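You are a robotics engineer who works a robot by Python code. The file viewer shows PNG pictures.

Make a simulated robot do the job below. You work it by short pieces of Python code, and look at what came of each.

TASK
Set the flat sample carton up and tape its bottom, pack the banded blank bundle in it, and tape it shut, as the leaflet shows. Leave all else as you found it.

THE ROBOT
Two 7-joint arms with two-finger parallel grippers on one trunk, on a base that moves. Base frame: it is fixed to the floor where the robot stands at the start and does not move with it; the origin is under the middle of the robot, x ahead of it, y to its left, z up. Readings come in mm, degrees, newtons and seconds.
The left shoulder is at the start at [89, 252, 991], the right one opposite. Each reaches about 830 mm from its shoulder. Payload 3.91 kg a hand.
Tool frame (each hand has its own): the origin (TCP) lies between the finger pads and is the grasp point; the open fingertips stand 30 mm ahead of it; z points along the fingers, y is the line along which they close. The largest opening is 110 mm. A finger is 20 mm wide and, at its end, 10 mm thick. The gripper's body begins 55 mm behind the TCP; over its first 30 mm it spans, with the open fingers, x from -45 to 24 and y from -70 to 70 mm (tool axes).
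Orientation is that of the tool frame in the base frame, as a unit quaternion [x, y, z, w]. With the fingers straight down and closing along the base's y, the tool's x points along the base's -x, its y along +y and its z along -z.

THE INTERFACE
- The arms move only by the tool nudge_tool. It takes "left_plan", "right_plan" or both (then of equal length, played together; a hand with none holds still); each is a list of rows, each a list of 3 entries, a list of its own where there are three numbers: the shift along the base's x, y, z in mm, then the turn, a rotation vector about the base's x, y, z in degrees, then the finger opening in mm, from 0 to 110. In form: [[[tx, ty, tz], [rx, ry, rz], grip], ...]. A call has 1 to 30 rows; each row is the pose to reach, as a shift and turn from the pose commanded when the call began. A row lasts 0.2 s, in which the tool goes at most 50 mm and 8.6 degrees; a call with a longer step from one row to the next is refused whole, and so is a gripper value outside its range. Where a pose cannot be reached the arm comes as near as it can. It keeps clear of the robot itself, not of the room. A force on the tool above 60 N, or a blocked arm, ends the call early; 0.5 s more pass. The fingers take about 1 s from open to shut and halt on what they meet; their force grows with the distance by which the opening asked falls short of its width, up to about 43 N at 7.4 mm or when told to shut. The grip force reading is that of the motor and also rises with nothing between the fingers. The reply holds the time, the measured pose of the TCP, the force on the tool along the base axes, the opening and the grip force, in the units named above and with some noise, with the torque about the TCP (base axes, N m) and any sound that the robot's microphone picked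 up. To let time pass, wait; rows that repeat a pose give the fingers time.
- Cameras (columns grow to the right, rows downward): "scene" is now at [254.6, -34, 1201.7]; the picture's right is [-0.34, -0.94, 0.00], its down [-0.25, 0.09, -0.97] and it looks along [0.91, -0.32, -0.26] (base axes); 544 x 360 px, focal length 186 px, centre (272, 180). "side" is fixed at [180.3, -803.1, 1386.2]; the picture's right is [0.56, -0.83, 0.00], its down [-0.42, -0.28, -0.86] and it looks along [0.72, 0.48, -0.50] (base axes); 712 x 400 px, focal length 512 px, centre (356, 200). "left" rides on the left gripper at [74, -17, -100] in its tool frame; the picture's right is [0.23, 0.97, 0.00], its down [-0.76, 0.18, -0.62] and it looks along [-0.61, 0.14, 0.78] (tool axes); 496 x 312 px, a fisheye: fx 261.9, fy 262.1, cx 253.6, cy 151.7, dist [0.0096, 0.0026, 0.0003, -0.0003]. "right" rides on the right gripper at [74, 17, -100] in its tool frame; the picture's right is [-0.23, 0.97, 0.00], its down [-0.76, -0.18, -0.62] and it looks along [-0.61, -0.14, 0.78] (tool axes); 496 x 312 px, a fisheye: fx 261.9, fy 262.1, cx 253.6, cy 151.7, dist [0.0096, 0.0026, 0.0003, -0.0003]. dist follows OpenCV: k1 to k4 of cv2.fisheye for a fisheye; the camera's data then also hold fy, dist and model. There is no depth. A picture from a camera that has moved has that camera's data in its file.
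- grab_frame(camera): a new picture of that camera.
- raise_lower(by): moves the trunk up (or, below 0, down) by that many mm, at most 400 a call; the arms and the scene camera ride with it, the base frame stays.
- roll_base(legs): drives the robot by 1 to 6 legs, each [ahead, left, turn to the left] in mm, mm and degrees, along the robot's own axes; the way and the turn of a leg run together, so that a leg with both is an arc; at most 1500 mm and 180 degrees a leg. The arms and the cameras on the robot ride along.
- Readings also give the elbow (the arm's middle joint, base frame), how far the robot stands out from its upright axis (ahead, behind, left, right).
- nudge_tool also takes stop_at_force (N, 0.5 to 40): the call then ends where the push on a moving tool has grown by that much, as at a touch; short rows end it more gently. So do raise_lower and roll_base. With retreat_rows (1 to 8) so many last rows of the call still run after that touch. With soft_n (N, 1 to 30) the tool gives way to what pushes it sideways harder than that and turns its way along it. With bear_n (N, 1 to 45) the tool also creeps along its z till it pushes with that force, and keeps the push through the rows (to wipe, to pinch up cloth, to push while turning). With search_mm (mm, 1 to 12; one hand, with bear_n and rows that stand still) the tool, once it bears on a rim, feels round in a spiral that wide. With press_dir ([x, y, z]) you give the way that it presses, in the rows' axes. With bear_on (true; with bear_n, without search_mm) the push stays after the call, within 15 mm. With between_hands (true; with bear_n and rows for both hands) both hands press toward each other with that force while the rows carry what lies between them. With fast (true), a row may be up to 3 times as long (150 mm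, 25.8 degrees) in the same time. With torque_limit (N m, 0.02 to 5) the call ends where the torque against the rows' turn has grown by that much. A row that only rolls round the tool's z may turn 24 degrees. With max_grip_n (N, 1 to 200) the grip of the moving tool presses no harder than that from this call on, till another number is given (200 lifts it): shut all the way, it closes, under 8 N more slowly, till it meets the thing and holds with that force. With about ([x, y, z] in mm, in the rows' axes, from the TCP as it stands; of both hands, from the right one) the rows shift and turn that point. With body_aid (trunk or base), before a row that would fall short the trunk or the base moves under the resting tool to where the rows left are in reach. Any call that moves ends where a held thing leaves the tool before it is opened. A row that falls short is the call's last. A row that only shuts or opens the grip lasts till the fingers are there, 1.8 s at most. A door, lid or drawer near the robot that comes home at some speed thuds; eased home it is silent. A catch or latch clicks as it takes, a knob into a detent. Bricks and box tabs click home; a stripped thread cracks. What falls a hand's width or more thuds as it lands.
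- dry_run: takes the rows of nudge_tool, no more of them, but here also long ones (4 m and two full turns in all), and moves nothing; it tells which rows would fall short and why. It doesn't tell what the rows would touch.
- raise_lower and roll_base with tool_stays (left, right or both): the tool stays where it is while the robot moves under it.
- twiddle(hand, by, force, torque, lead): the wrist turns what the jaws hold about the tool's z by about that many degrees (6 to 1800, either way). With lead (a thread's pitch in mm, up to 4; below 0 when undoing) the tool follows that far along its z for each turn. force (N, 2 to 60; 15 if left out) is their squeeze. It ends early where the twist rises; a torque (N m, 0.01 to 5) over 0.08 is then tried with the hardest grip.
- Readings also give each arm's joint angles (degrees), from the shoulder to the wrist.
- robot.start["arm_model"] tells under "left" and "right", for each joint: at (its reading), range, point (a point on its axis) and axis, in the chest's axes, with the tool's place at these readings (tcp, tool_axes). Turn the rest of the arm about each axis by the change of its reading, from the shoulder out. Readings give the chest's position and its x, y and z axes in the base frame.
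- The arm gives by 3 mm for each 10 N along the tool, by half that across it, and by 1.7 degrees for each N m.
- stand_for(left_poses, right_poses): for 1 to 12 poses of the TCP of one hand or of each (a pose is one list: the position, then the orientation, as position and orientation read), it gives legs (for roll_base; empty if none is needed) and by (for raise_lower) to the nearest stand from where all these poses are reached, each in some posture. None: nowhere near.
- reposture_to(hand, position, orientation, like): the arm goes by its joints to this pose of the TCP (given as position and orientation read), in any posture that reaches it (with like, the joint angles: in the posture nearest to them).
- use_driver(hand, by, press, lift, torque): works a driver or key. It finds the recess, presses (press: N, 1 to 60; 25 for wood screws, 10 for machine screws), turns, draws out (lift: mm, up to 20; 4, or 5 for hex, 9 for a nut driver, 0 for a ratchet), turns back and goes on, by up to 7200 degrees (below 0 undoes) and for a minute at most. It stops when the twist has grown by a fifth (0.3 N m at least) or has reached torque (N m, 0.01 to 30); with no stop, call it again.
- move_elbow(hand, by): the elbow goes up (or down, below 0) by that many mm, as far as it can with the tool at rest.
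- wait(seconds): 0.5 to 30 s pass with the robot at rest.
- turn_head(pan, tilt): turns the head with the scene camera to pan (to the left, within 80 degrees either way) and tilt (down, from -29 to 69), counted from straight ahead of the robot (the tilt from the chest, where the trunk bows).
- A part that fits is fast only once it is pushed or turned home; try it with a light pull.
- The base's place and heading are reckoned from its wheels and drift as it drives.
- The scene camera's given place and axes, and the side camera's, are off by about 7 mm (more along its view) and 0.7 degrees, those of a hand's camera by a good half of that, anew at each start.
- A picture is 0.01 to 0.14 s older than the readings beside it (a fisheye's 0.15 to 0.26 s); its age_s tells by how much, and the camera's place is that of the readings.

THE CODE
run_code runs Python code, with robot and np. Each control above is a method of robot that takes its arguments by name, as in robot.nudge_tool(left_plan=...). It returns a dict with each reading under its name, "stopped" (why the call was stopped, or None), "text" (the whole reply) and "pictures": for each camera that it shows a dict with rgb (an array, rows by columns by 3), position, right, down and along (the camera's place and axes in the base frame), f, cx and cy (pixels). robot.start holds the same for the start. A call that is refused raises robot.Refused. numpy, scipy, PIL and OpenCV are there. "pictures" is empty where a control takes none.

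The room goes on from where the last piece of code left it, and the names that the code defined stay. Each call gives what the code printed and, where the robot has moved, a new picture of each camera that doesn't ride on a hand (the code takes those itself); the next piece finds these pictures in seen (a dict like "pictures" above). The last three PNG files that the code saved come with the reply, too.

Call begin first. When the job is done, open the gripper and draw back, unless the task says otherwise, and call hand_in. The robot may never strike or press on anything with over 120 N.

Request:
begin()

```text
The code runs in /workdir/runs/start0.
clock: 0.0
left_position: [541.0, 53.1, 971.2]
left_orientation: [-0.001, 1.0, 0.0, 0.0]
left_wrist_force: [0.0, 0.0, -0.2]
left_torque: [0.0, 0.0, 0.01]
left_width: 109.9
left_grip_force: 0.1
left_joint angles: [130.9, 13.5, -66.3, 82.1, 91.4, -115.2, 69.9]
left_elbow: [419.8, 303.2, 1030.7]
right_position: [359.9, -344.8, 940.6]
right_orientation: [0.001, 1.0, 0.0, 0.001]
right_wrist_force: [0.4, 0.6, 0.2]
right_torque: [0.01, 0.02, -0.01]
right_width: 110.0
right_grip_force: 0.0
right_joint angles: [36.8, 122.3, 13.8, 131.4, 123.3, -78.7, 41.9]
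right_elbow: [117.9, -529.5, 1176.4]
trunk travel left (down, up): [-250.0, 264.0]
robot x, y, heading: [-1.2, 0.0, 0.4]
stands out: [589.0, 321.0, 378.0, 611.0]
chest position: [73.7, 0.5, 1002.5]
chest axes: [[0.8068, 0.0, -0.5908], [0.0, 1.0, 0.0], [0.5908, 0.0, 0.8068]]
head pan, tilt: [-19.6, 15.2]
at 0 s; pictures: scene, side
```

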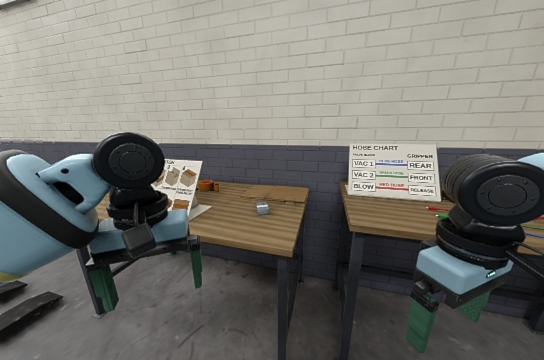

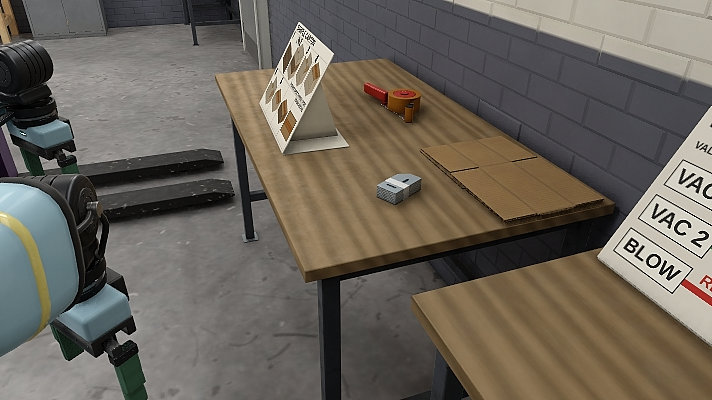

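```python
import pprint, time
print(robot.start.keys())
for k,v in robot.start.items():
    if k not in ('pictures','text'):
        print(k, v)
for c,p in robot.start['pictures'].items():
    print(c, {k:v for k,v in p.items() if k!='rgb'})
from PIL import Image
r=robot.grab_frame(camera='left'); print(r.keys()); print(r['text'])
Image.fromarray(r['pictures']['left']['rgb']).save('l.png')
r=robot.grab_frame(camera='side')
Image.fromarray(r['pictures']['side']['rgb']).resize((1424,800),Image.LANCZOS).save('s.png')
```

```text
dict_keys(['stopped', 'text', 'clock', 'left_position', 'left_orientation', 'left_wrist_force', 'left_torque', 'left_width', 'left_grip_force', 'left_joint angles', 'left_elbow', 'right_position', 'right_orientation', 'right_wrist_force', 'right_torque', 'right_width', 'right_grip_force', 'right_joint angles', 'right_elbow', 'trunk travel left (down, up)', 'robot x, y, heading', 'stands out', 'chest position', 'chest axes', 'head pan, tilt', 'pictures', 'arm_model'])
stopped None
clock 0.0
left_position [541.0, 53.1, 971.2]
left_orientation [-0.001, 1.0, 0.0, 0.0]
left_wrist_force [0.0, 0.0, -0.2]
left_torque [0.0, 0.0, 0.01]
left_width 109.9
left_grip_force 0.1
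left_joint angles [130.9, 13.5, -66.3, 82.1, 91.4, -115.2, 69.9]
left_elbow [419.8, 303.2, 1030.7]
right_position [359.9, -344.8, 940.6]
right_orientation [0.001, 1.0, 0.0, 0.001]
right_wrist_force [0.4, 0.6, 0.2]
right_torque [0.01, 0.02, -0.01]
right_width 110.0
right_grip_force 0.0
right_joint angles [36.8, 122.3, 13.8, 131.4, 123.3, -78.7, 41.9]
right_elbow [117.9, -529.5, 1176.4]
trunk travel left (down, up) [-250.0, 264.0]
robot x, y, heading [-1.2, 0.0, 0.4]
stands out [589.0, 321.0, 378.0, 611.0]
chest position [73.7, 0.5, 1002.5]
chest axes [[0.8068, 0.0, -0.5908], [0.0, 1.0, 0.0], [0.5908, 0.0, 0.8068]]
head pan, tilt [-19.6, 15.2]
arm_model {'left': {'at': [130.9, 13.52, -66.3, 82.12, 91.36, -115.17, 69.93], 'range': [[-66.0, 170.0], [-23.0, 147.0], [-147.0, 147.0], [2.0, 144.0], [-164.0, 164.0], [-115.0, 115.0], [-172.0, 172.0]], 'point': [[20.0, 182.0, 0.0], [20.0, 252.0, 0.0], [93.4, 275.3, 63.6], [261.5, 303.1, 225.2], [283.8, 230.2, 294.1], [283.9, 52.6, 404.2], [316.4, 52.6, 359.8]], 'axis': [[0.0, -1.0, 0.0], [-0.6547, 0.0, 0.7559], [-0.7349, -0.2338, -0.6366], [0.6705, -0.3909, -0.6306], [-0.0003, 0.8498, -0.5271], [-0.7576, -0.3443, -0.5546], [-0.5906, -0.0001, 0.8069]], 'slides': [False, False, False, False, False, False, False], 'tcp': [396.1, 52.7, 250.9], 'tool_axes': [[-0.8069, -0.0012, -0.5906], [-0.001, 1.0, -0.0006], [0.5906, 0.0001, -0.8069]]}, 'right': {'at': [36.8, 122.26, 13.8, 131.43, 123.33, -78.72, 41.89], 'range': [[-66.0, 170.0], [-23.0, 147.0], [-147.0, 147.0], [2.0, 144.0], [-164.0, 164.0], [-115.0, 115.0], [-172.0, 172.0]], 'point': [[20.0, -182.0, 0.0], [20.0, -252.0, 0.0], [-11.9, -336.4, 42.7], [-66.7, -529.6, 164.5], [8.4, -481.7, 215.9], [155.4, -344.9, 273.2], [188.0, -344.9, 228.9]], 'axis': [[0.0, -1.0, 0.0], [-0.8008, 0.0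, -0.599], [-0.3197, -0.8456, 0.4274], [-0.6829, 0.5184, 0.5148], [0.7041, 0.655, 0.2744], [0.5381, -0.7442, 0.3958], [0.5923, -0.0003, -0.8057]], 'slides': [False, False, False, False, False, False, False], 'tcp': [268.0, -345.0, 120.1], 'tool_axes': [[-0.8057, -0.0003, -0.5923], [0.0, 1.0, -0.0004], [0.5923, -0.0003, -0.8057]]}}
scene {'position': array([ 254.6,  -34. , 1201.7]), 'right': array([-0.3361, -0.9418,  0.    ]), 'down': array([-0.2462,  0.0879, -0.9652]), 'along': array([ 0.9091, -0.3244, -0.2614]), 'f': 186.1, 'cx': 272.0, 'cy': 180.0, 'age_s': 0.046}
right {'position': array([ 287.5, -328.1, 1041.4]), 'right': array([ 0.2271,  0.9739, -0.0014]), 'down': array([ 0.7612, -0.1767,  0.624 ]), 'along': array([ 0.6075, -0.1428, -0.7814]), 'f': 261.9, 'cx': 253.6, 'cy': 151.7, 'fy': 262.1, 'dist': array([ 0.0096,  0.0026,  0.0003, -0.0003]), 'model': 'fisheye', 'age_s': 0.182}
left {'position': array([ 467.7,   35. , 1071.5]), 'right': array([-0.2281,  0.9737,  0.0011]), 'down': array([0.7612, 0.1776, 0.6237]), 'along': array([ 0.6071,  0.1431, -0.7816]), 'f': 261.9, 'cx': 253.6, 'cy': 151.7, 'fy': 262.1, 'dist': array([ 0.0096,  0.0026,  0.0003, -0.0003]), 'model': 'fisheye', 'age_s': 0.167}
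side {'position': array([ 180.3, -803.1, 1386.2]), 'right': array([ 0.5565, -0.8309,  0.    ]), 'down': array([-0.4185, -0.2803, -0.8639]), 'along': array([ 0.7178,  0.4807, -0.5037]), 'f': 512.0, 'cx': 356.0, 'cy': 200.0, 'age_s': 0.07}
dict_keys(['stopped', 'text', 'taken', 'pictures'])
taken
at 0 s; pictures: l.png, s.png
```

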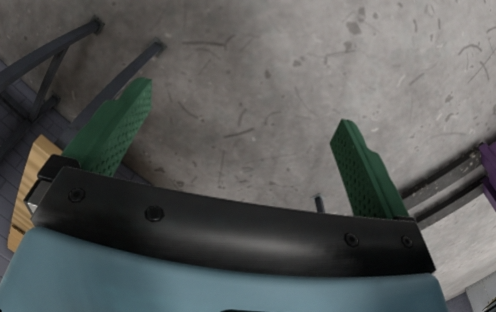

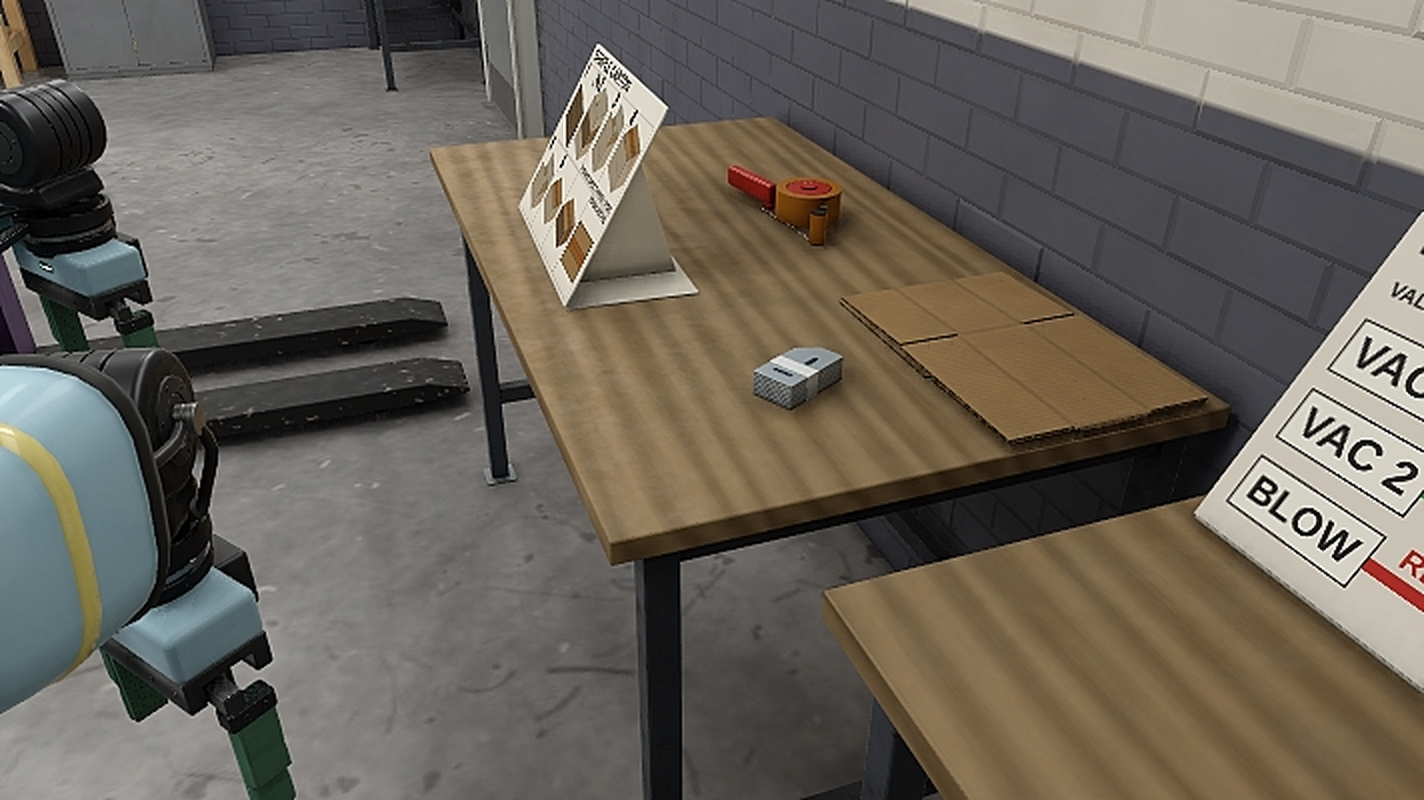

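```python
import numpy as np, cv2, time
from PIL import Image, ImageDraw
from scipy.spatial.transform import Rotation as R
np.set_printoptions(precision=1,suppress=True,linewidth=150)
S=dict(robot.start)
def upd(r):
    for k,v in r.items():
        if k not in('pictures',): S[k]=v
    return r
def ray(p,u,v):
    if p.get('model')=='fisheye':
        K=np.array([[p['f'],0,p['cx']],[0,p['fy'],p['cy']],[0,0,1.]])
        xd=(u-p['cx'])/p['f']; yd=(v-p['cy'])/p['fy']; td=np.hypot(xd,yd); th=td
        k=p['dist']
        for i in range(10):
            th=td/(1+k[0]*th**2+k[1]*th**4+k[2]*th**6+k[3]*th**8)
        s=np.sin(th)/max(td,1e-9)
        d=np.array([xd*s,yd*s,np.cos(th)])
    else:
        d=np.array([(u-p['cx'])/p['f'],(v-p['cy'])/p['f'],1.])
    w=d[0]*np.array(p['right'])+d[1]*np.array(p['down'])+d[2]*np.array(p['along'])
    return np.array(p['position'],float),w/np.linalg.norm(w)
def proj(p,X):
    d=np.array(X,float)-p['position']; x,y,z=d@p['right'],d@p['down'],d@p['along']
    if p.get('model')=='fisheye':
        r=np.hypot(x,y); th=np.arctan2(r,z); k=p['dist']
        td=th*(1+k[0]*th**2+k[1]*th**4+k[2]*th**6+k[3]*th**8)
        return np.array([p['cx']+p['f']*td*x/max(r,1e-9),p['cy']+p['fy']*td*y/max(r,1e-9)])
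    return np.array([p['cx']+p['f']*x/z,p['cy']+p['f']*y/z])
def onz(p,u,v,z):
    o,d=ray(p,u,v); return o+d*(z-o[2])/d[2]
def onplane(p,u,v,P0,n):
    o,d=ray(p,u,v); n=np.array(n,float); return o+d*((np.array(P0)-o)@n)/(d@n)
def tri(*obs):
    A=np.zeros((3,3)); b=np.zeros(3); rs=[]
    for p,u,v in obs:
        o,d=ray(p,u,v); M=np.eye(3)-np.outer(d,d); A+=M; b+=M@o; rs.append((o,M))
    X=np.linalg.solve(A,b)
    return X,[round(float(np.linalg.norm(M@(X-o))),1) for o,M in rs]
def grab(c):
    return robot.grab_frame(camera=c)['pictures'][c]
def show(p,name,scale=2,crop=None,grid=False):
    im=Image.fromarray(p['rgb']); x0=y0=0
    if crop: im=im.crop(crop); x0,y0=crop[:2]
    im=im.resize((int(im.width*scale),int(im.height*scale)),Image.BICUBIC)
    if grid:
        d=ImageDraw.Draw(im); st=grid if grid>1 else 20
        for x in range(-(-x0//st)*st,x0+int(im.width/scale),st):
            d.line([((x-x0+.5)*scale,0),((x-x0+.5)*scale,6)],fill=(255,255,0)); d.text(((x-x0)*scale+2,6),str(x),fill=(255,255,0))
        for y in range(-(-y0//st)*st,y0+int(im.height/scale),st):
            d.line([(0,(y-y0+.5)*scale),(6,(y-y0+.5)*scale)],fill=(255,255,0)); d.text((8,(y-y0)*scale-4),str(y),fill=(255,255,0))
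    im.save(name); return im
sc=robot.start['pictures']['scene']; sd=robot.start['pictures']['side']
print(tri((sc,292.5,251),(sd,305.5,273)))
print(tri((sc,308,190),(sd,614,203)))
print(tri((sc,263,205),(sd,399,183)))
show(sc,'a.png',4,(120,130,420,300),True)
```

```text
(array([ 767.6, -296. ,  781.5]), [4.0, 4.0])
(array([1402. , -728.5,  765.6]), [3.3, 3.3])
(array([1122. , -295. ,  816.7]), [4.5, 4.5])
at 0 s; pictures: a.png
```

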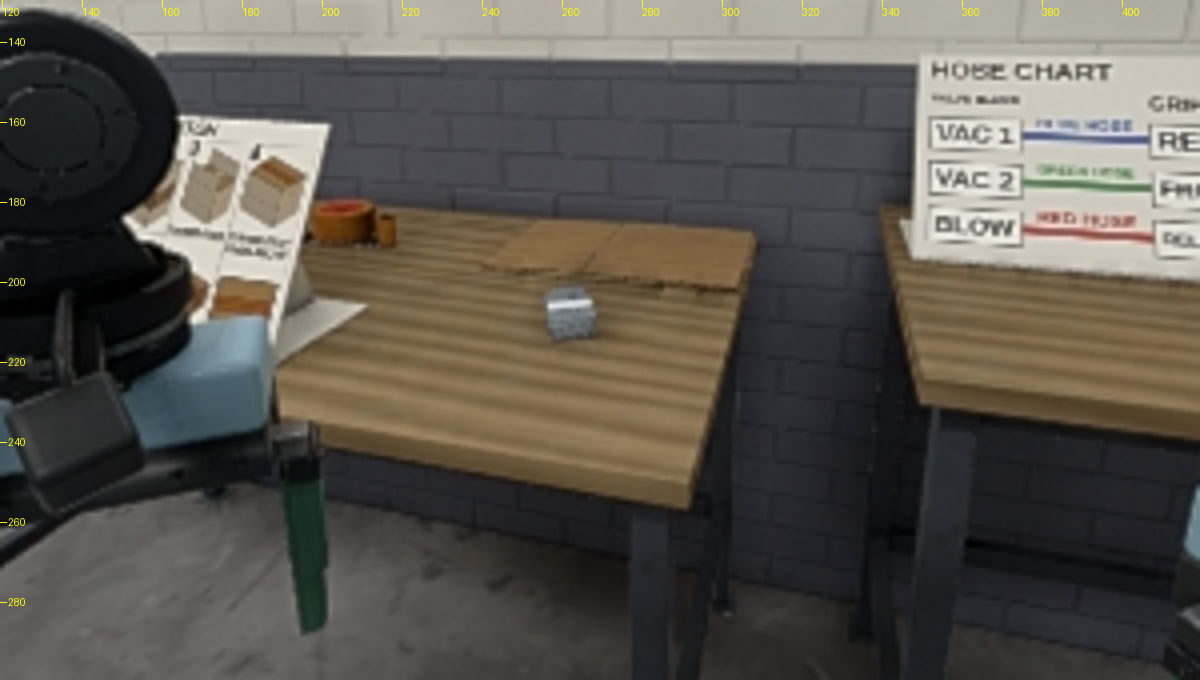

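```python
for n,(u,v) in dict(FR=(305.5,273),BR=(614,203),BL=(386,59),FL=(215,74.5),leafFR=(284.5,154),leafFL=(260,103),leafBR=(348,146),c1=(420,150),c2=(504,222),c3=(604,201),c4=(502,137),bundle=(397,200),disp=(404,112),handle=(372,95),t2=(412,297),t2b=(600,248)).items():
    print(n,onz(sd,u,v,780))
show(sd,'a.png',5,(240,10,480,170),True)
show(sd,'b.png',5,(360,110,640,240),True)
```

```text
FR [ 763.6 -297.6  780. ]
BR [1366.8 -731.2  780. ]
BL [2154.6  358.3  780. ]
FL [1565.5  812.8  780. ]
leafFR [1144.5   81.7  780. ]
leafFL [1415.3  426.3  780. ]
leafBR [1287.   -34.3  780. ]
c1 [1377.6 -218.8  780. ]
c2 [1145. -547.  780.]
c3 [1363.6 -709.9  780. ]
c4 [1595.9 -378.6  780. ]
bundle [1097.8 -304.7  780. ]
disp [1617.1  -33.5  780. ]
handle [1704.5  147.8  780. ]
t2 [ 815.6 -497.2  780. ]
t2b [1158.8 -742.5  780. ]
at 0 s; pictures: a.png, b.png
```

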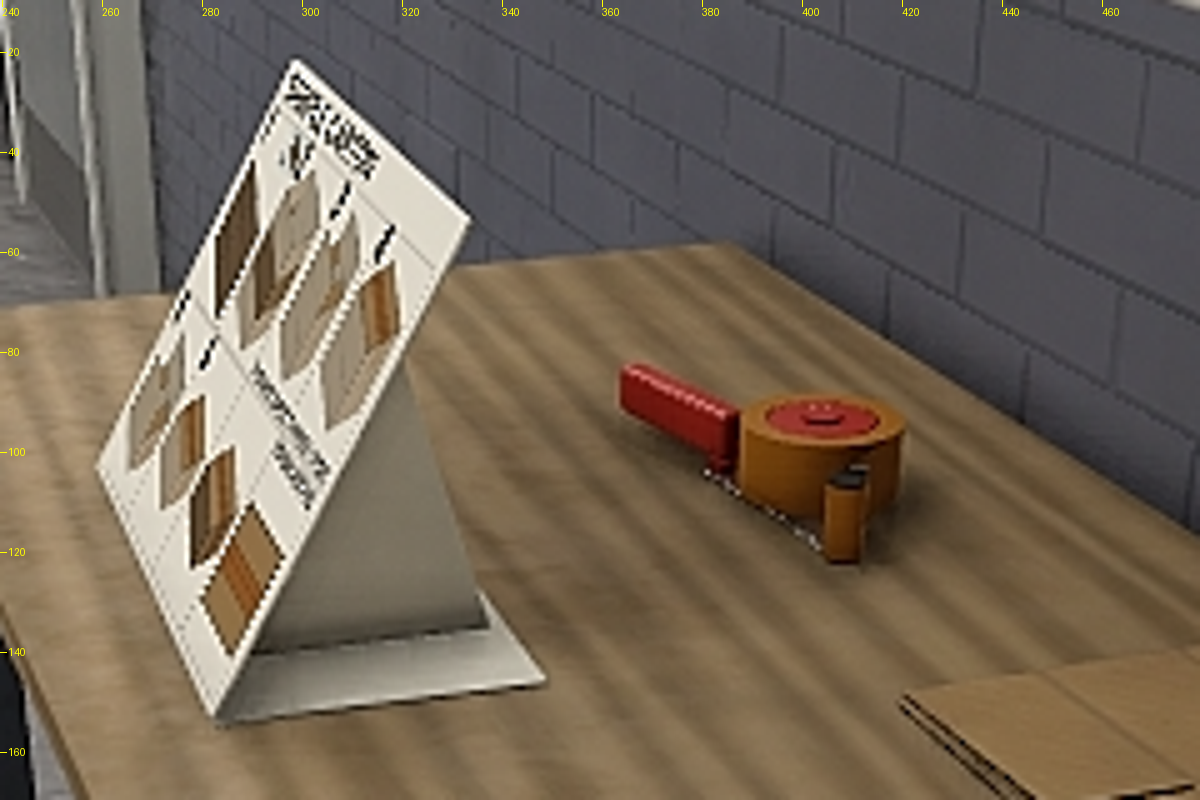

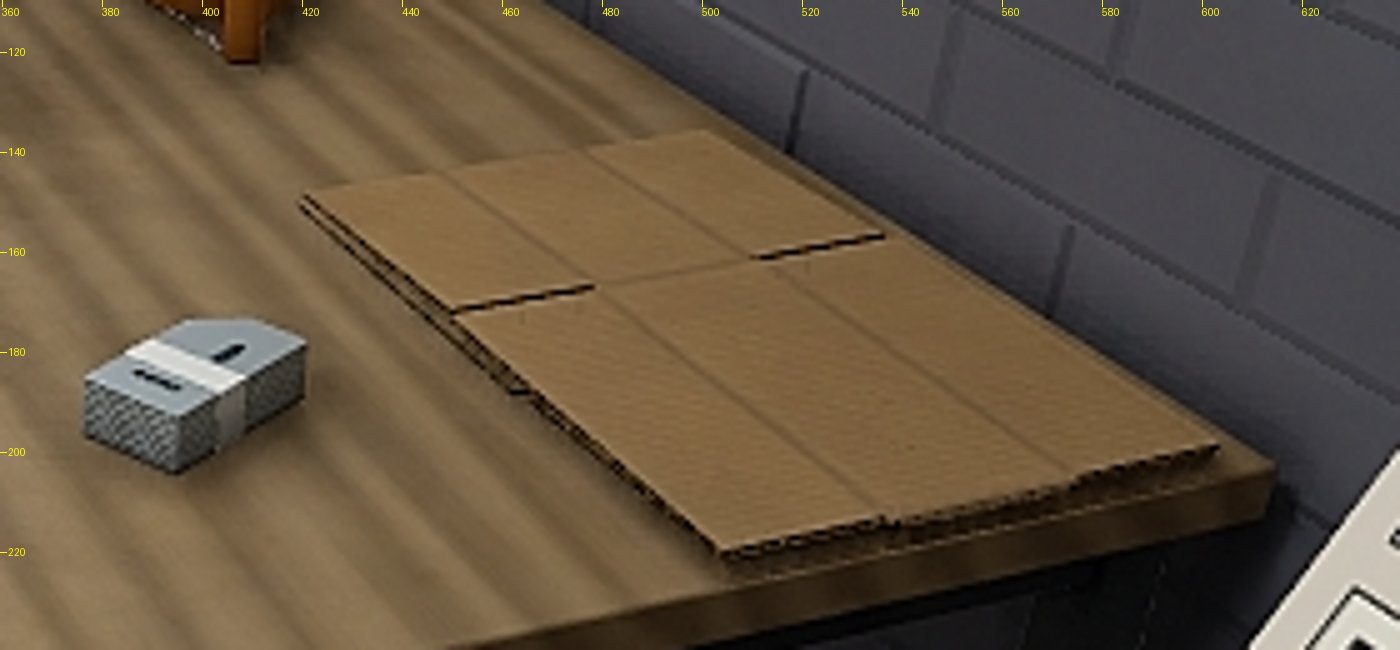

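```python
FR=np.array([763.6,-297.6,0]); a=np.radians(-35.8)
U=np.array([np.cos(a),np.sin(a),0]); V=np.array([-np.sin(a),np.cos(a),0]); Z=np.array([0,0,1.])
def T(X): d=np.array(X)-FR; return np.array([d@U,d@V,d[2]])
def B(t): return FR+t[0]*U+t[1]*V+t[2]*Z
for px in [(222,157),(233,192),(105,215),(80,175)]:
    print(px,T(onz(sd,*px,60)))
r=upd(robot.turn_head(pan=35,tilt=30)); print(r['text'])
show(grab('scene'),'a.png',2)
r=upd(robot.turn_head(pan=-30,tilt=50))
show(grab('scene'),'b.png',2)
```

```text
(222, 157) [  39.1 2142.1   60. ]
(233, 192) [  35.1 1685.9   60. ]
(105, 215) [-587.8 1672.3   60. ]
(80, 175) [-739.9 2181.6   60. ]
clock: 1.6
left_position: [541.0, 53.1, 971.2]
left_orientation: [-0.001, 1.0, 0.0, 0.0]
left_wrist_force: [0.1, -0.9, -0.7]
left_torque: [-0.02, 0.01, 0.01]
left_width: 109.9
left_grip_force: 0.1
left_joint angles: [130.9, 13.5, -66.3, 82.1, 91.4, -115.2, 69.9]
left_elbow: [419.8, 303.2, 1030.7]
right_position: [359.9, -344.7, 940.6]
right_orientation: [0.001, 1.0, 0.0, 0.001]
right_wrist_force: [0.3, -0.1, 0.1]
right_torque: [0.01, -0.02, -0.01]
right_width: 110.0
right_grip_force: 0.0
right_joint angles: [36.8, 122.3, 13.8, 131.4, 123.3, -78.7, 41.9]
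right_elbow: [117.9, -529.5, 1176.4]
trunk travel left (down, up): [-250.0, 264.0]
robot x, y, heading: [-1.2, 0.0, 0.4]
stands out: [589.0, 321.0, 378.0, 611.0]
chest position: [73.7, 0.5, 1002.5]
chest axes: [[0.8068, 0.0, -0.5908], [0.0, 1.0, 0.0], [0.5908, 0.0, 0.8068]]
head pan, tilt: [34.9, 30.0]
at 3 s; pictures: scene, side, a.png, b.png
```

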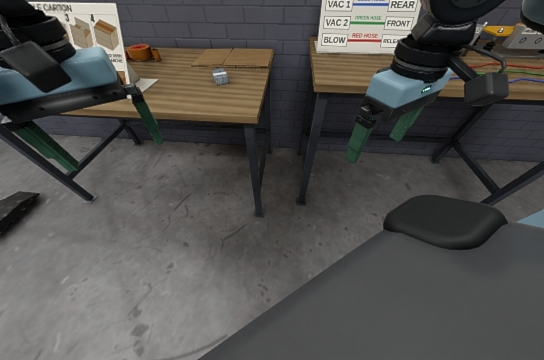

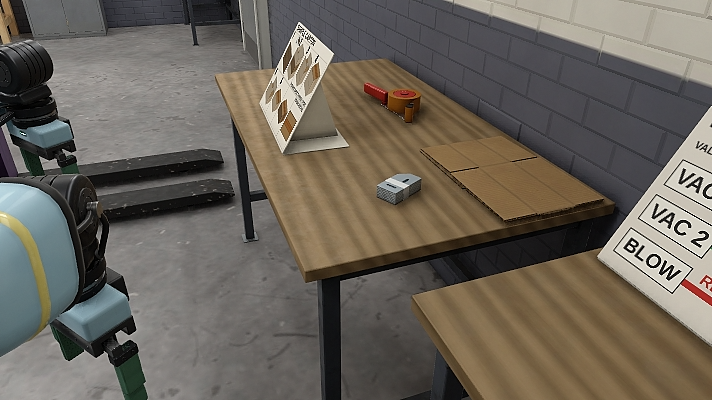

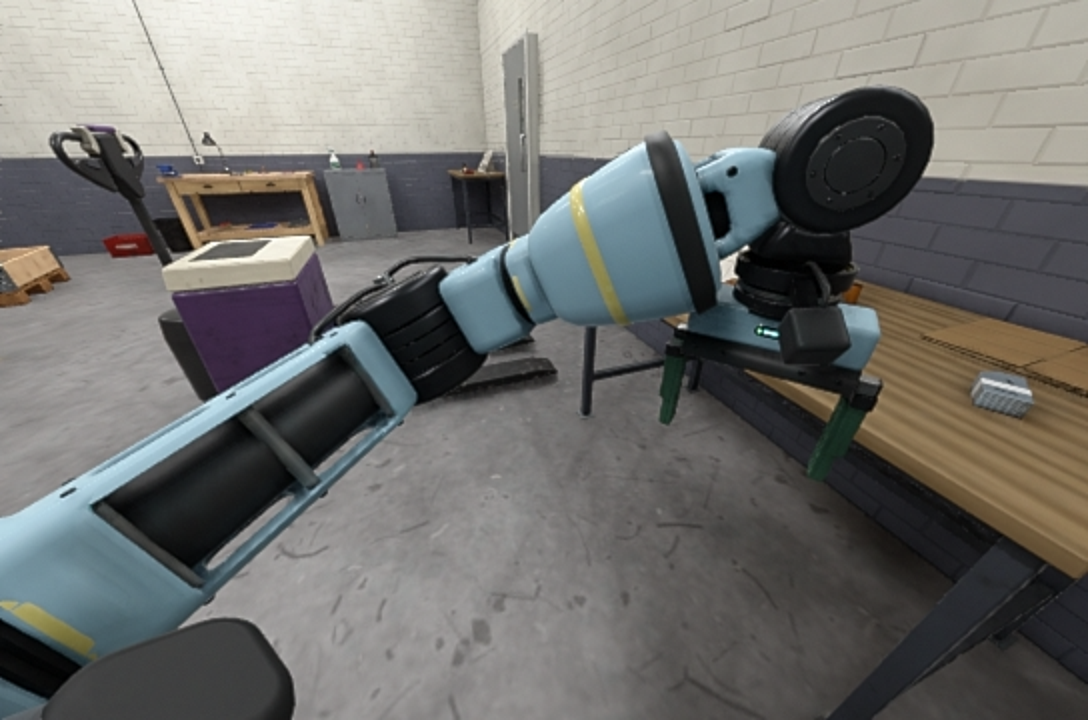

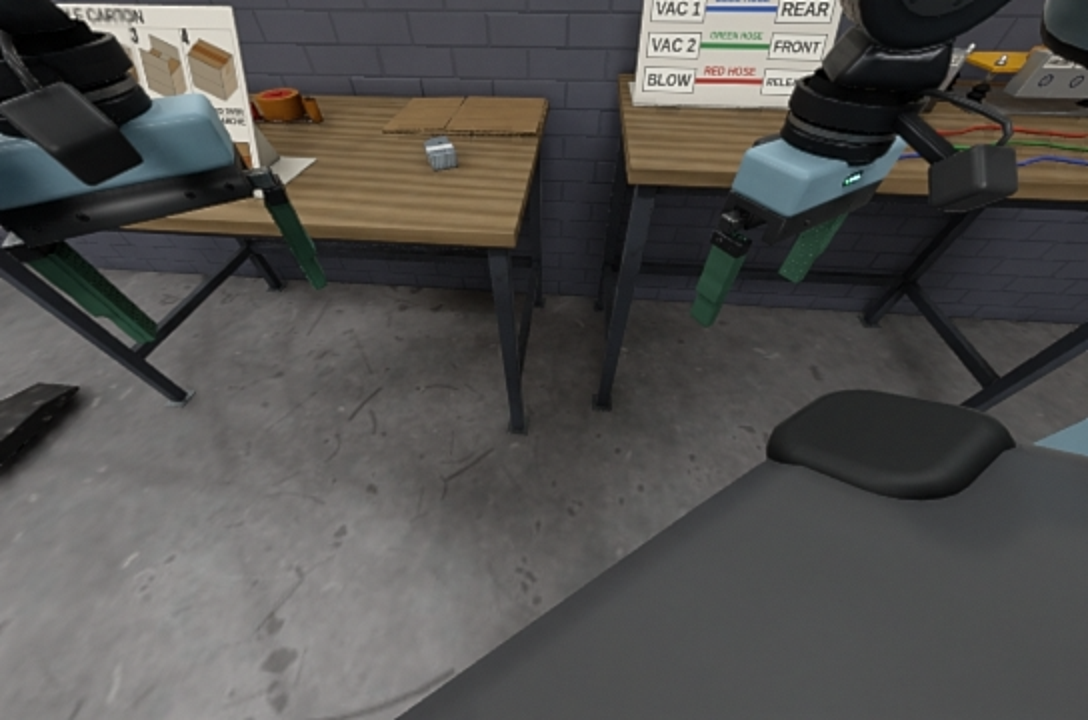

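```python
RT=np.array([U,V,Z]).T   # table->base
def pose(h):
    return T(S[h+'_position']), RT.T@R.from_quat(S[h+'_orientation']).as_matrix()
def ori(z,y):
    z=np.array(z,float); z/=np.linalg.norm(z); y=np.array(y,float); y-=z*(y@z); y/=np.linalg.norm(y)
    return np.array([np.cross(y,z),y,z]).T
G={'left':110,'right':110}
def st(r=None):
    if r is not None and r.get('stopped'): print('STOPPED:',r['stopped'])
    if r is not None:
        for l in r['text'].split('\n'):
            k=l.split(':')[0]
            if k not in robot.start and not l.startswith('at '): print('  >>',l)
    for h in('left','right'):
        p,M=pose(h)
        print(h[0].upper(),p,'z',np.round(M[:,2],2).tolist(),'y',np.round(M[:,1],2).tolist(),'F',RT.T@np.array(S[h+'_wrist_force']),'w',S[h+'_width'],'g',S[h+'_grip_force'])
def base():
    x,y,hd=S['robot x, y, heading']; t=T([x,y,0]); return t[0],t[1],hd-np.degrees(a)
def drive(u,v,hd=0,**kw):
    u0,v0,h0=base(); c,s=np.cos(np.radians(h0)),np.sin(np.radians(h0))
    d=np.array([u-u0,v-v0]); legs=[]
    if abs(hd-h0)>3:
        legs.append([0,0,hd-h0]); c,s=np.cos(np.radians(hd)),np.sin(np.radians(hd))
        legs.append([c*d[0]+s*d[1],-s*d[0]+c*d[1],0])
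    else: legs.append([c*d[0]+s*d[1],-s*d[0]+c*d[1],hd-h0])
    r=upd(robot.roll_base(legs=[[float(x) for x in l] for l in legs],**kw)); print('base',np.array(base()),r['stopped']); return r
rows=[[[-180*i/8,290*i/8,0],[0,0,0],110] for i in range(1,9)]
r=upd(robot.nudge_tool(left_plan=rows)); st(r)
r=drive(-620,750); st(r)
upd(robot.turn_head(pan=0,tilt=25))
show(grab('scene'),'a.png',3)
```

```text
>> left joints allow a turn about the tool's z of: [230.0, -110.0]
L [-700.8  284.1  970.2] z [0.0, -0.0, -1.0] y [-0.58, 0.81, -0.0] F [ 0.1 -0.   0.5] w 109.9 g 0.0
R [-299.8 -274.4  940.6] z [0.0, 0.0, -1.0] y [-0.58, 0.81, 0.0] F [-0.9 -0.1 -0.1] w 110.0 g 0.0
base [-619.9  708.2    0.2] None
L [-259.2 1049.3  971.7] z [0.0, 0.0, -1.0] y [-0.0, 1.0, 0.0] F [ 0.1 -0.1  0.3] w 109.9 g 0.0
R [-257.4  362.4  941.4] z [0.0, 0.0, -1.0] y [-0.0, 1.0, 0.0] F [-0.1 -0.3 -0.5] w 110.0 g 0.1
at 17 s; pictures: scene, side, a.png
```

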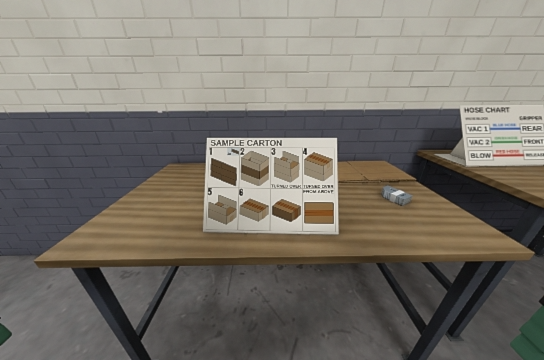

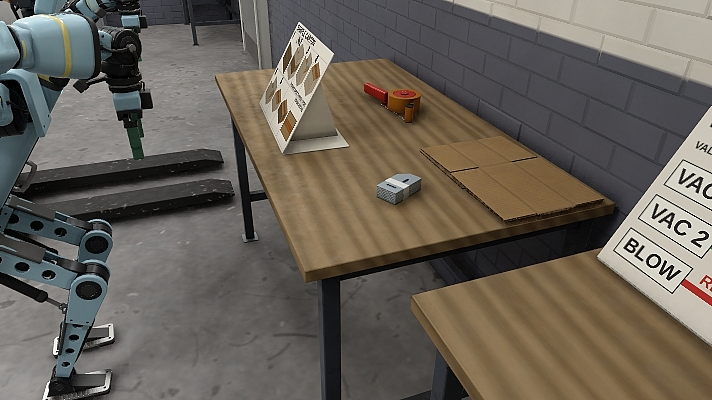

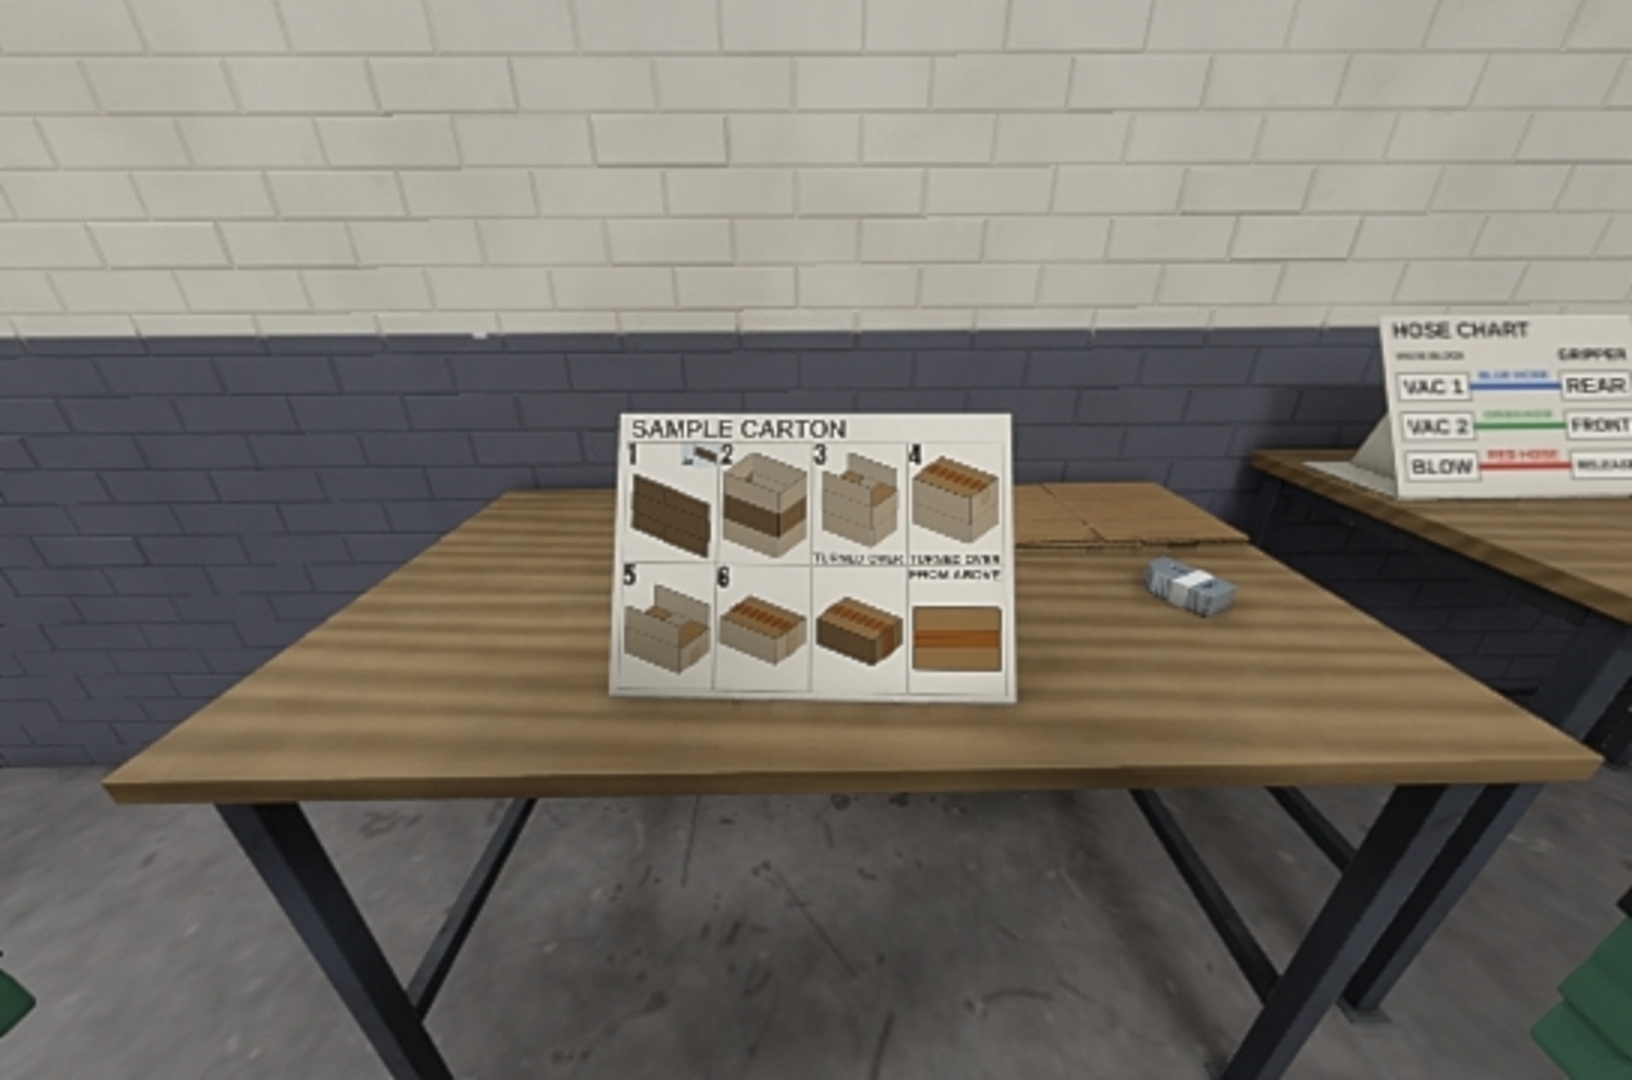

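```python
from scipy.spatial.transform import Slerp
def rv(M): return np.degrees(R.from_matrix(M).as_rotvec())
def Rot(ax,deg): ax=np.array(ax,float); return R.from_rotvec(ax/np.linalg.norm(ax)*np.radians(deg)).as_matrix()
CMD={h:pose(h) for h in('left','right')}
def sync(h=None):
    for k in ([h] if h else ['left','right']): CMD[k]=pose(k)
def mkrows(h,poses):
    p0,M0=CMD[h]; rows=[]
    for p,M,g in poses:
        rows.append([(RT@(np.array(p,float)-p0)).tolist(),(RT@rv(M@M0.T)).tolist(),float(g)])
    return rows
def interp(h,p,M,g,n,start=None):
    p0,M0=start if start else CMD[h]; w=rv(M@M0.T)
    return [(p0+(np.array(p,float)-p0)*i/n,R.from_rotvec(np.radians(w)*i/n).as_matrix()@M0,g) for i in range(1,n+1)]
def play(L=None,Rr=None,quiet=False,**kw):
    n=max(len(x) for x in (L,Rr) if x); r=None
    seq={h:(x+[x[-1]]*(n-len(x))) for h,x in(('left',L),('right',Rr)) if x}
    for i in range(0,n,30):
        args={h+'_plan':mkrows(h,x[i:i+30]) for h,x in seq.items()}
        r=upd(robot.nudge_tool(**args,**kw))
        for h,x in seq.items():
            e=x[i:i+30][-1]; G[h]=e[2]
            if r['stopped'] or any(k in kw for k in('bear_n','soft_n')): sync(h)
            else:
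                CMD[h]=(np.array(e[0],float),e[1])
                pm,Mm=pose(h); err=np.linalg.norm(pm-e[0]); ae=np.linalg.norm(rv(Mm@e[1].T))
                if err>4 or ae>2: print('  off',h,pm-e[0],round(ae,1))
                if np.linalg.norm(S[h+'_wrist_force'])<2.0 and (err>2.5 or ae>1.2): sync(h)
        if r['stopped']: break
    if not quiet: st(r)
    elif r['stopped']: print('STOPPED',r['stopped'])
    return r
def nsteps(h,p,M,step,astep):
    p0,M0=CMD[h]; return max(1,int(np.ceil(np.linalg.norm(np.array(p)-p0)/step)),int(np.ceil(np.linalg.norm(rv(M@M0.T))/astep)))
def mv(h,p=None,M=None,g=None,d=None,step=30,astep=7,hold=0,**kw):
    if p is None: p=CMD[h][0]+(np.array(d,float) if d is not None else 0)
    if M is None: M=CMD[h][1]
    if g is None: g=G[h]
    x=interp(h,p,M,g,nsteps(h,p,M,step,astep)); x+= [x[-1]]*hold
    return play(**{('L' if h=='left' else 'Rr'):x},**kw)
def mv2(pl,Ml,pr,Mr,gl=None,gr=None,step=30,astep=7,hold=0,**kw):
    Ml=CMD['left'][1] if Ml is None else Ml; Mr=CMD['right'][1] if Mr is None else Mr
    pl=CMD['left'][0] if pl is None else pl; pr=CMD['right'][0] if pr is None else pr
    n=max(nsteps('left',pl,Ml,step,astep),nsteps('right',pr,Mr,step,astep))
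    a_=interp('left',pl,Ml,G['left'] if gl is None else gl,n); b_=interp('right',pr,Mr,G['right'] if gr is None else gr,n)
    return play(a_+[a_[-1]]*hold,b_+[b_[-1]]*hold,**kw)
def dry(h,poses):
    r=robot.dry_run(**{h+'_plan':mkrows(h,[(p,M,G[h]) for p,M in poses])}); return r['text']
def tq(p,M): return B(p).tolist(), R.from_matrix(RT@M).as_quat().tolist()
def repo(h,p,M,**kw):
    P,Q=tq(p,M); r=upd(robot.reposture_to(hand=h,position=P,orientation=Q,**kw)); sync(h); st(r); return r
def gT(c):
    p=dict(grab(c)); p['position']=T(p['position'])
    for k in('right','down','along'): p[k]=RT.T@p[k]
    return p
_drive=drive
def drive(u,v,hd=0,**kw):
    r=_drive(u,v,hd,**kw); sync(); return r
def DOWN(pitch=0,yaw=0): return Rot([0,0,1],yaw)@Rot([0,1,0],-pitch)@ori([0,0,-1],[0,1,0])
print(dry('right',[((-60,640,980),DOWN(50))]))
r=mv('right',(-60,640,980),DOWN(50))
p=gT('right'); im=Image.fromarray(p['rgb']).rotate(180).resize((1488,936),Image.BICUBIC); im.save('a.png')
```

```text
right hand would fall short: row 1 (row 1: joint 2 at its end (1 is at the shoulder); short by 42.0 mm and 6.0 degrees; another posture of the arm reaches the last pose; with body_aid the robot looks for a place from which the rows are in reach)
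  off right [-26.6 -36.4  -4.1] 6.5
  >> right hand out of reach, approached as far as the arm can: row 11 (row 11: joint 2 at its end (1 is at the shoulder); short by 16.0 mm and 2.0 degrees)
  >> right joints allow a turn about the tool's z of: [80.0, -260.0]
L [-259.3 1049.8  971.6] z [0.0, 0.0, -1.0] y [-0.0, 1.0, 0.0] F [ 0.3 -0.1 -0.7] w 109.9 g 0.0
R [-86.6 603.6 975.9] z [0.69, -0.0, -0.72] y [0.0, 1.0, 0.0] F [-0.5 -0.7 -0.2] w 110.0 g 0.0
at 20 s; pictures: scene, side, a.png
```

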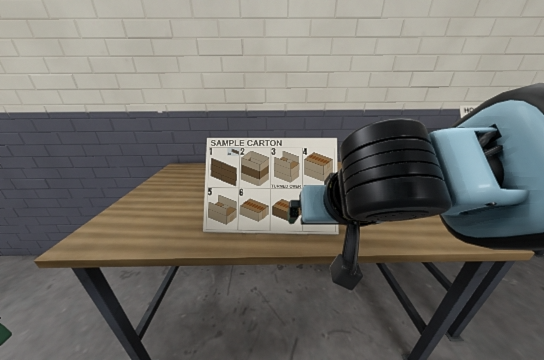

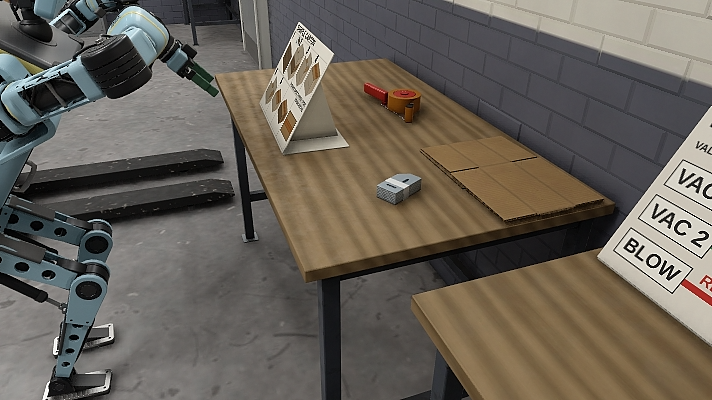

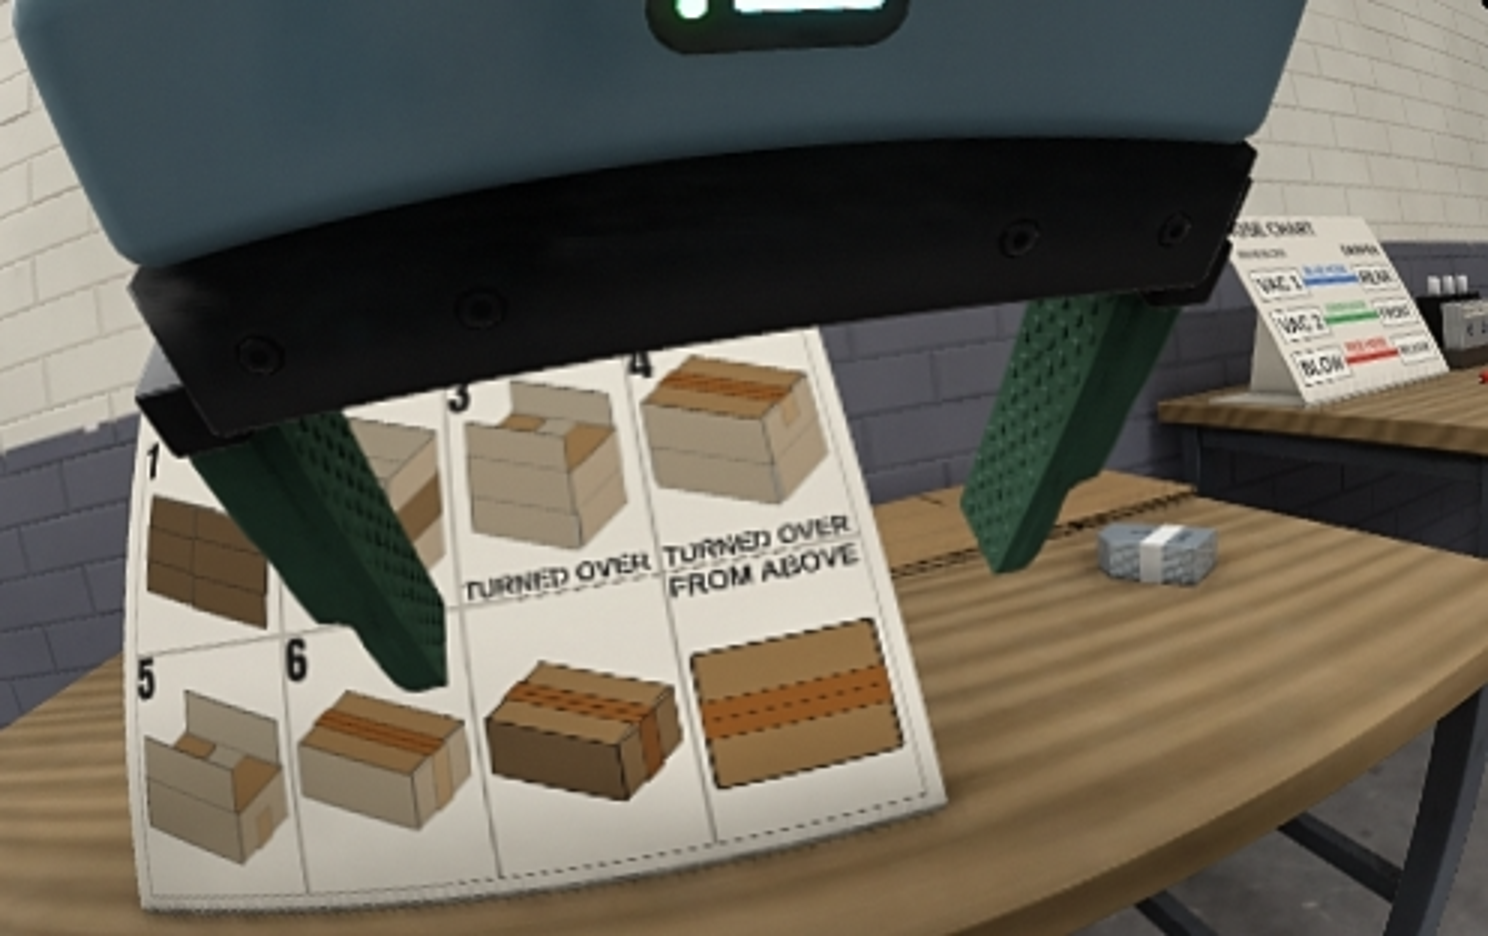

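```python
s_=gT('scene'); sdT=dict(sd); sdT['position']=T(sd['position'])
for k in('right','down','along'): sdT[k]=RT.T@sd[k]
print(tri((s_,206.5,138),(sdT,299,21)),tri((s_,337,138),(sdT,333.5,53)),tri((s_,203,232),(sdT,259,103)))
r=repo('right',(20,720,1050),DOWN(40))
p=gT('right'); im=Image.fromarray(p['rgb']).rotate(180).resize((1488,936),Image.BICUBIC); im.save('a.png')
print(S['right_joint angles'])
```

```text
(array([ 248.4,  922.7, 1051. ]), [2.1, 2.1]) (array([ 227.9,  503.6, 1053. ]), [0.7, 0.7]) (array([ 92.9, 921.3, 795.3]), [2.0, 2.0])
L [-258.9 1049.6  971.3] z [0.0, 0.0, -1.0] y [-0.0, 1.0, 0.0] F [ 1.  -0.4  0.3] w 109.9 g 0.0
R [  19.9  720.5 1049.7] z [0.64, 0.0, -0.77] y [-0.0, 1.0, 0.0] F [ 0.2 -0.1 -0.7] w 110.0 g 0.0
[146.0, 6.5, -80.8, 75.4, 69.0, -91.2, 67.2]
at 30 s; pictures: scene, side, a.png
```

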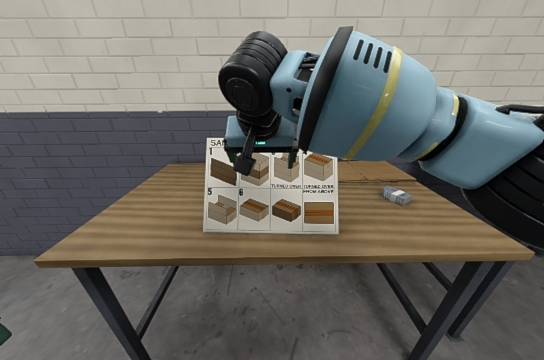

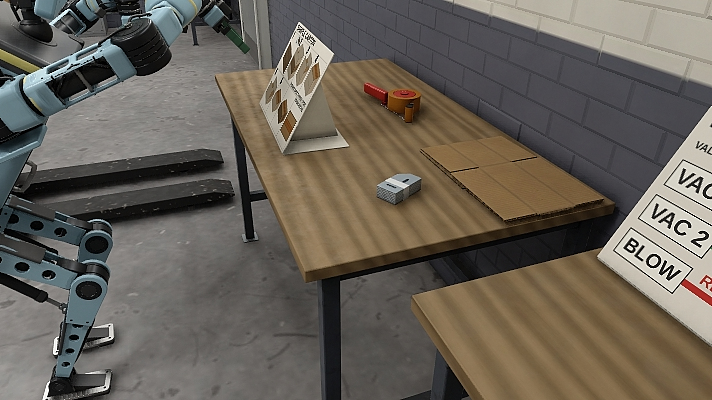

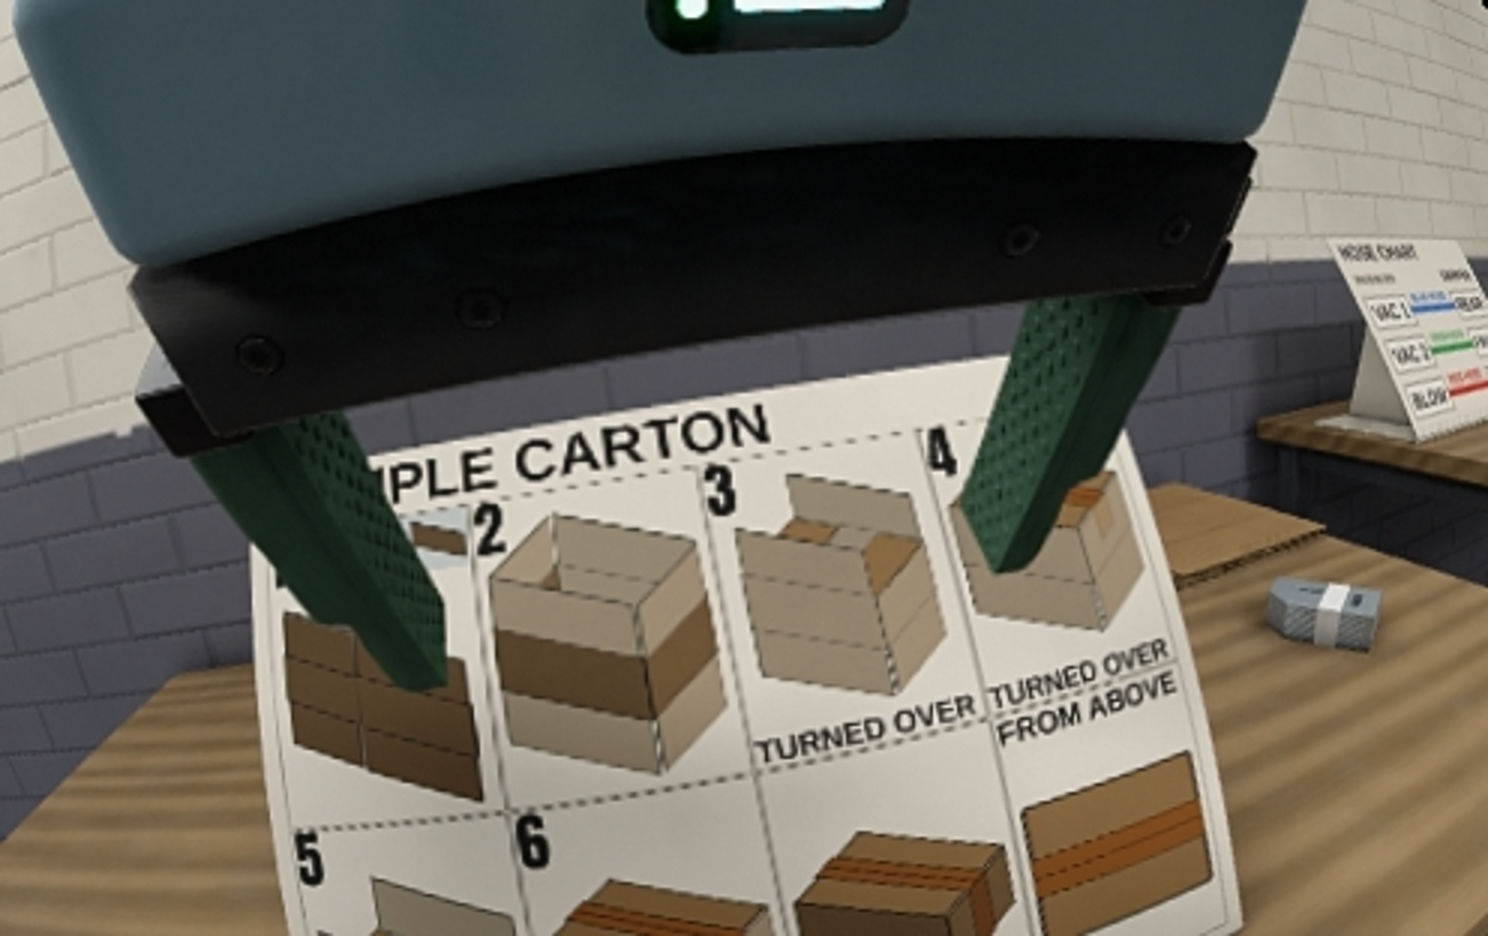

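```python
r=drive(-520,820)
r=mv('right',(130,850,1050),DOWN(35))
p=gT('right'); im=Image.fromarray(p['rgb']).rotate(180).resize((1488,936),Image.BICUBIC); im.save('a.png')
r=mv('right',(130,600,1050),DOWN(35))
p=gT('right'); im=Image.fromarray(p['rgb']).rotate(180).resize((1488,936),Image.BICUBIC); im.save('b.png')
r=mv('right',(50,720,960),DOWN(35))
p=gT('right'); im=Image.fromarray(p['rgb']).rotate(180).resize((1488,936),Image.BICUBIC); im.save('c.png')
print(S['right_joint angles'])
```

```text
base [-523.   823.2    0.1] None
  >> right joints allow a turn about the tool's z of: [110.0, -230.0]
L [-160.3 1160.5  970.1] z [0.0, 0.0, -1.0] y [-0.0, 1.0, 0.0] F [0.5 0.3 0. ] w 109.9 g 0.1
R [ 127.6  848.7 1049.1] z [0.58, 0.0, -0.82] y [-0.0, 1.0, 0.0] F [-0.2 -0.   0.3] w 110.0 g 0.1
  >> right joints allow a turn about the tool's z of: [130.0, -220.0]
L [-160.4 1160.8  970.3] z [0.0, 0.0, -1.0] y [-0.0, 1.0, 0.0] F [-0.5 -0.1  0.4] w 109.9 g 0.0
R [ 130.6  599.8 1051. ] z [0.57, 0.0, -0.82] y [-0.0, 1.0, 0.0] F [ 0.8 -0.2 -0.9] w 110.0 g 0.1
  >> right joints allow a turn about the tool's z of: [100.0, -250.0]
L [-160.4 1160.7  970.2] z [0.0, 0.0, -1.0] y [-0.0, 1.0, 0.0] F [-0.1 -0.5  0. ] w 109.9 g 0.1
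R [ 50.6 720.7 961.5] z [0.57, 0.0, -0.82] y [-0.0, 1.0, 0.0] F [ 0.3  0.2 -0.5] w 110.0 g 0.0
[138.6, 29.5, -81.3, 108.3, 70.2, -93.3, 76.8]
at 36 s; pictures: scene, side, a.png, b.png, c.png
```

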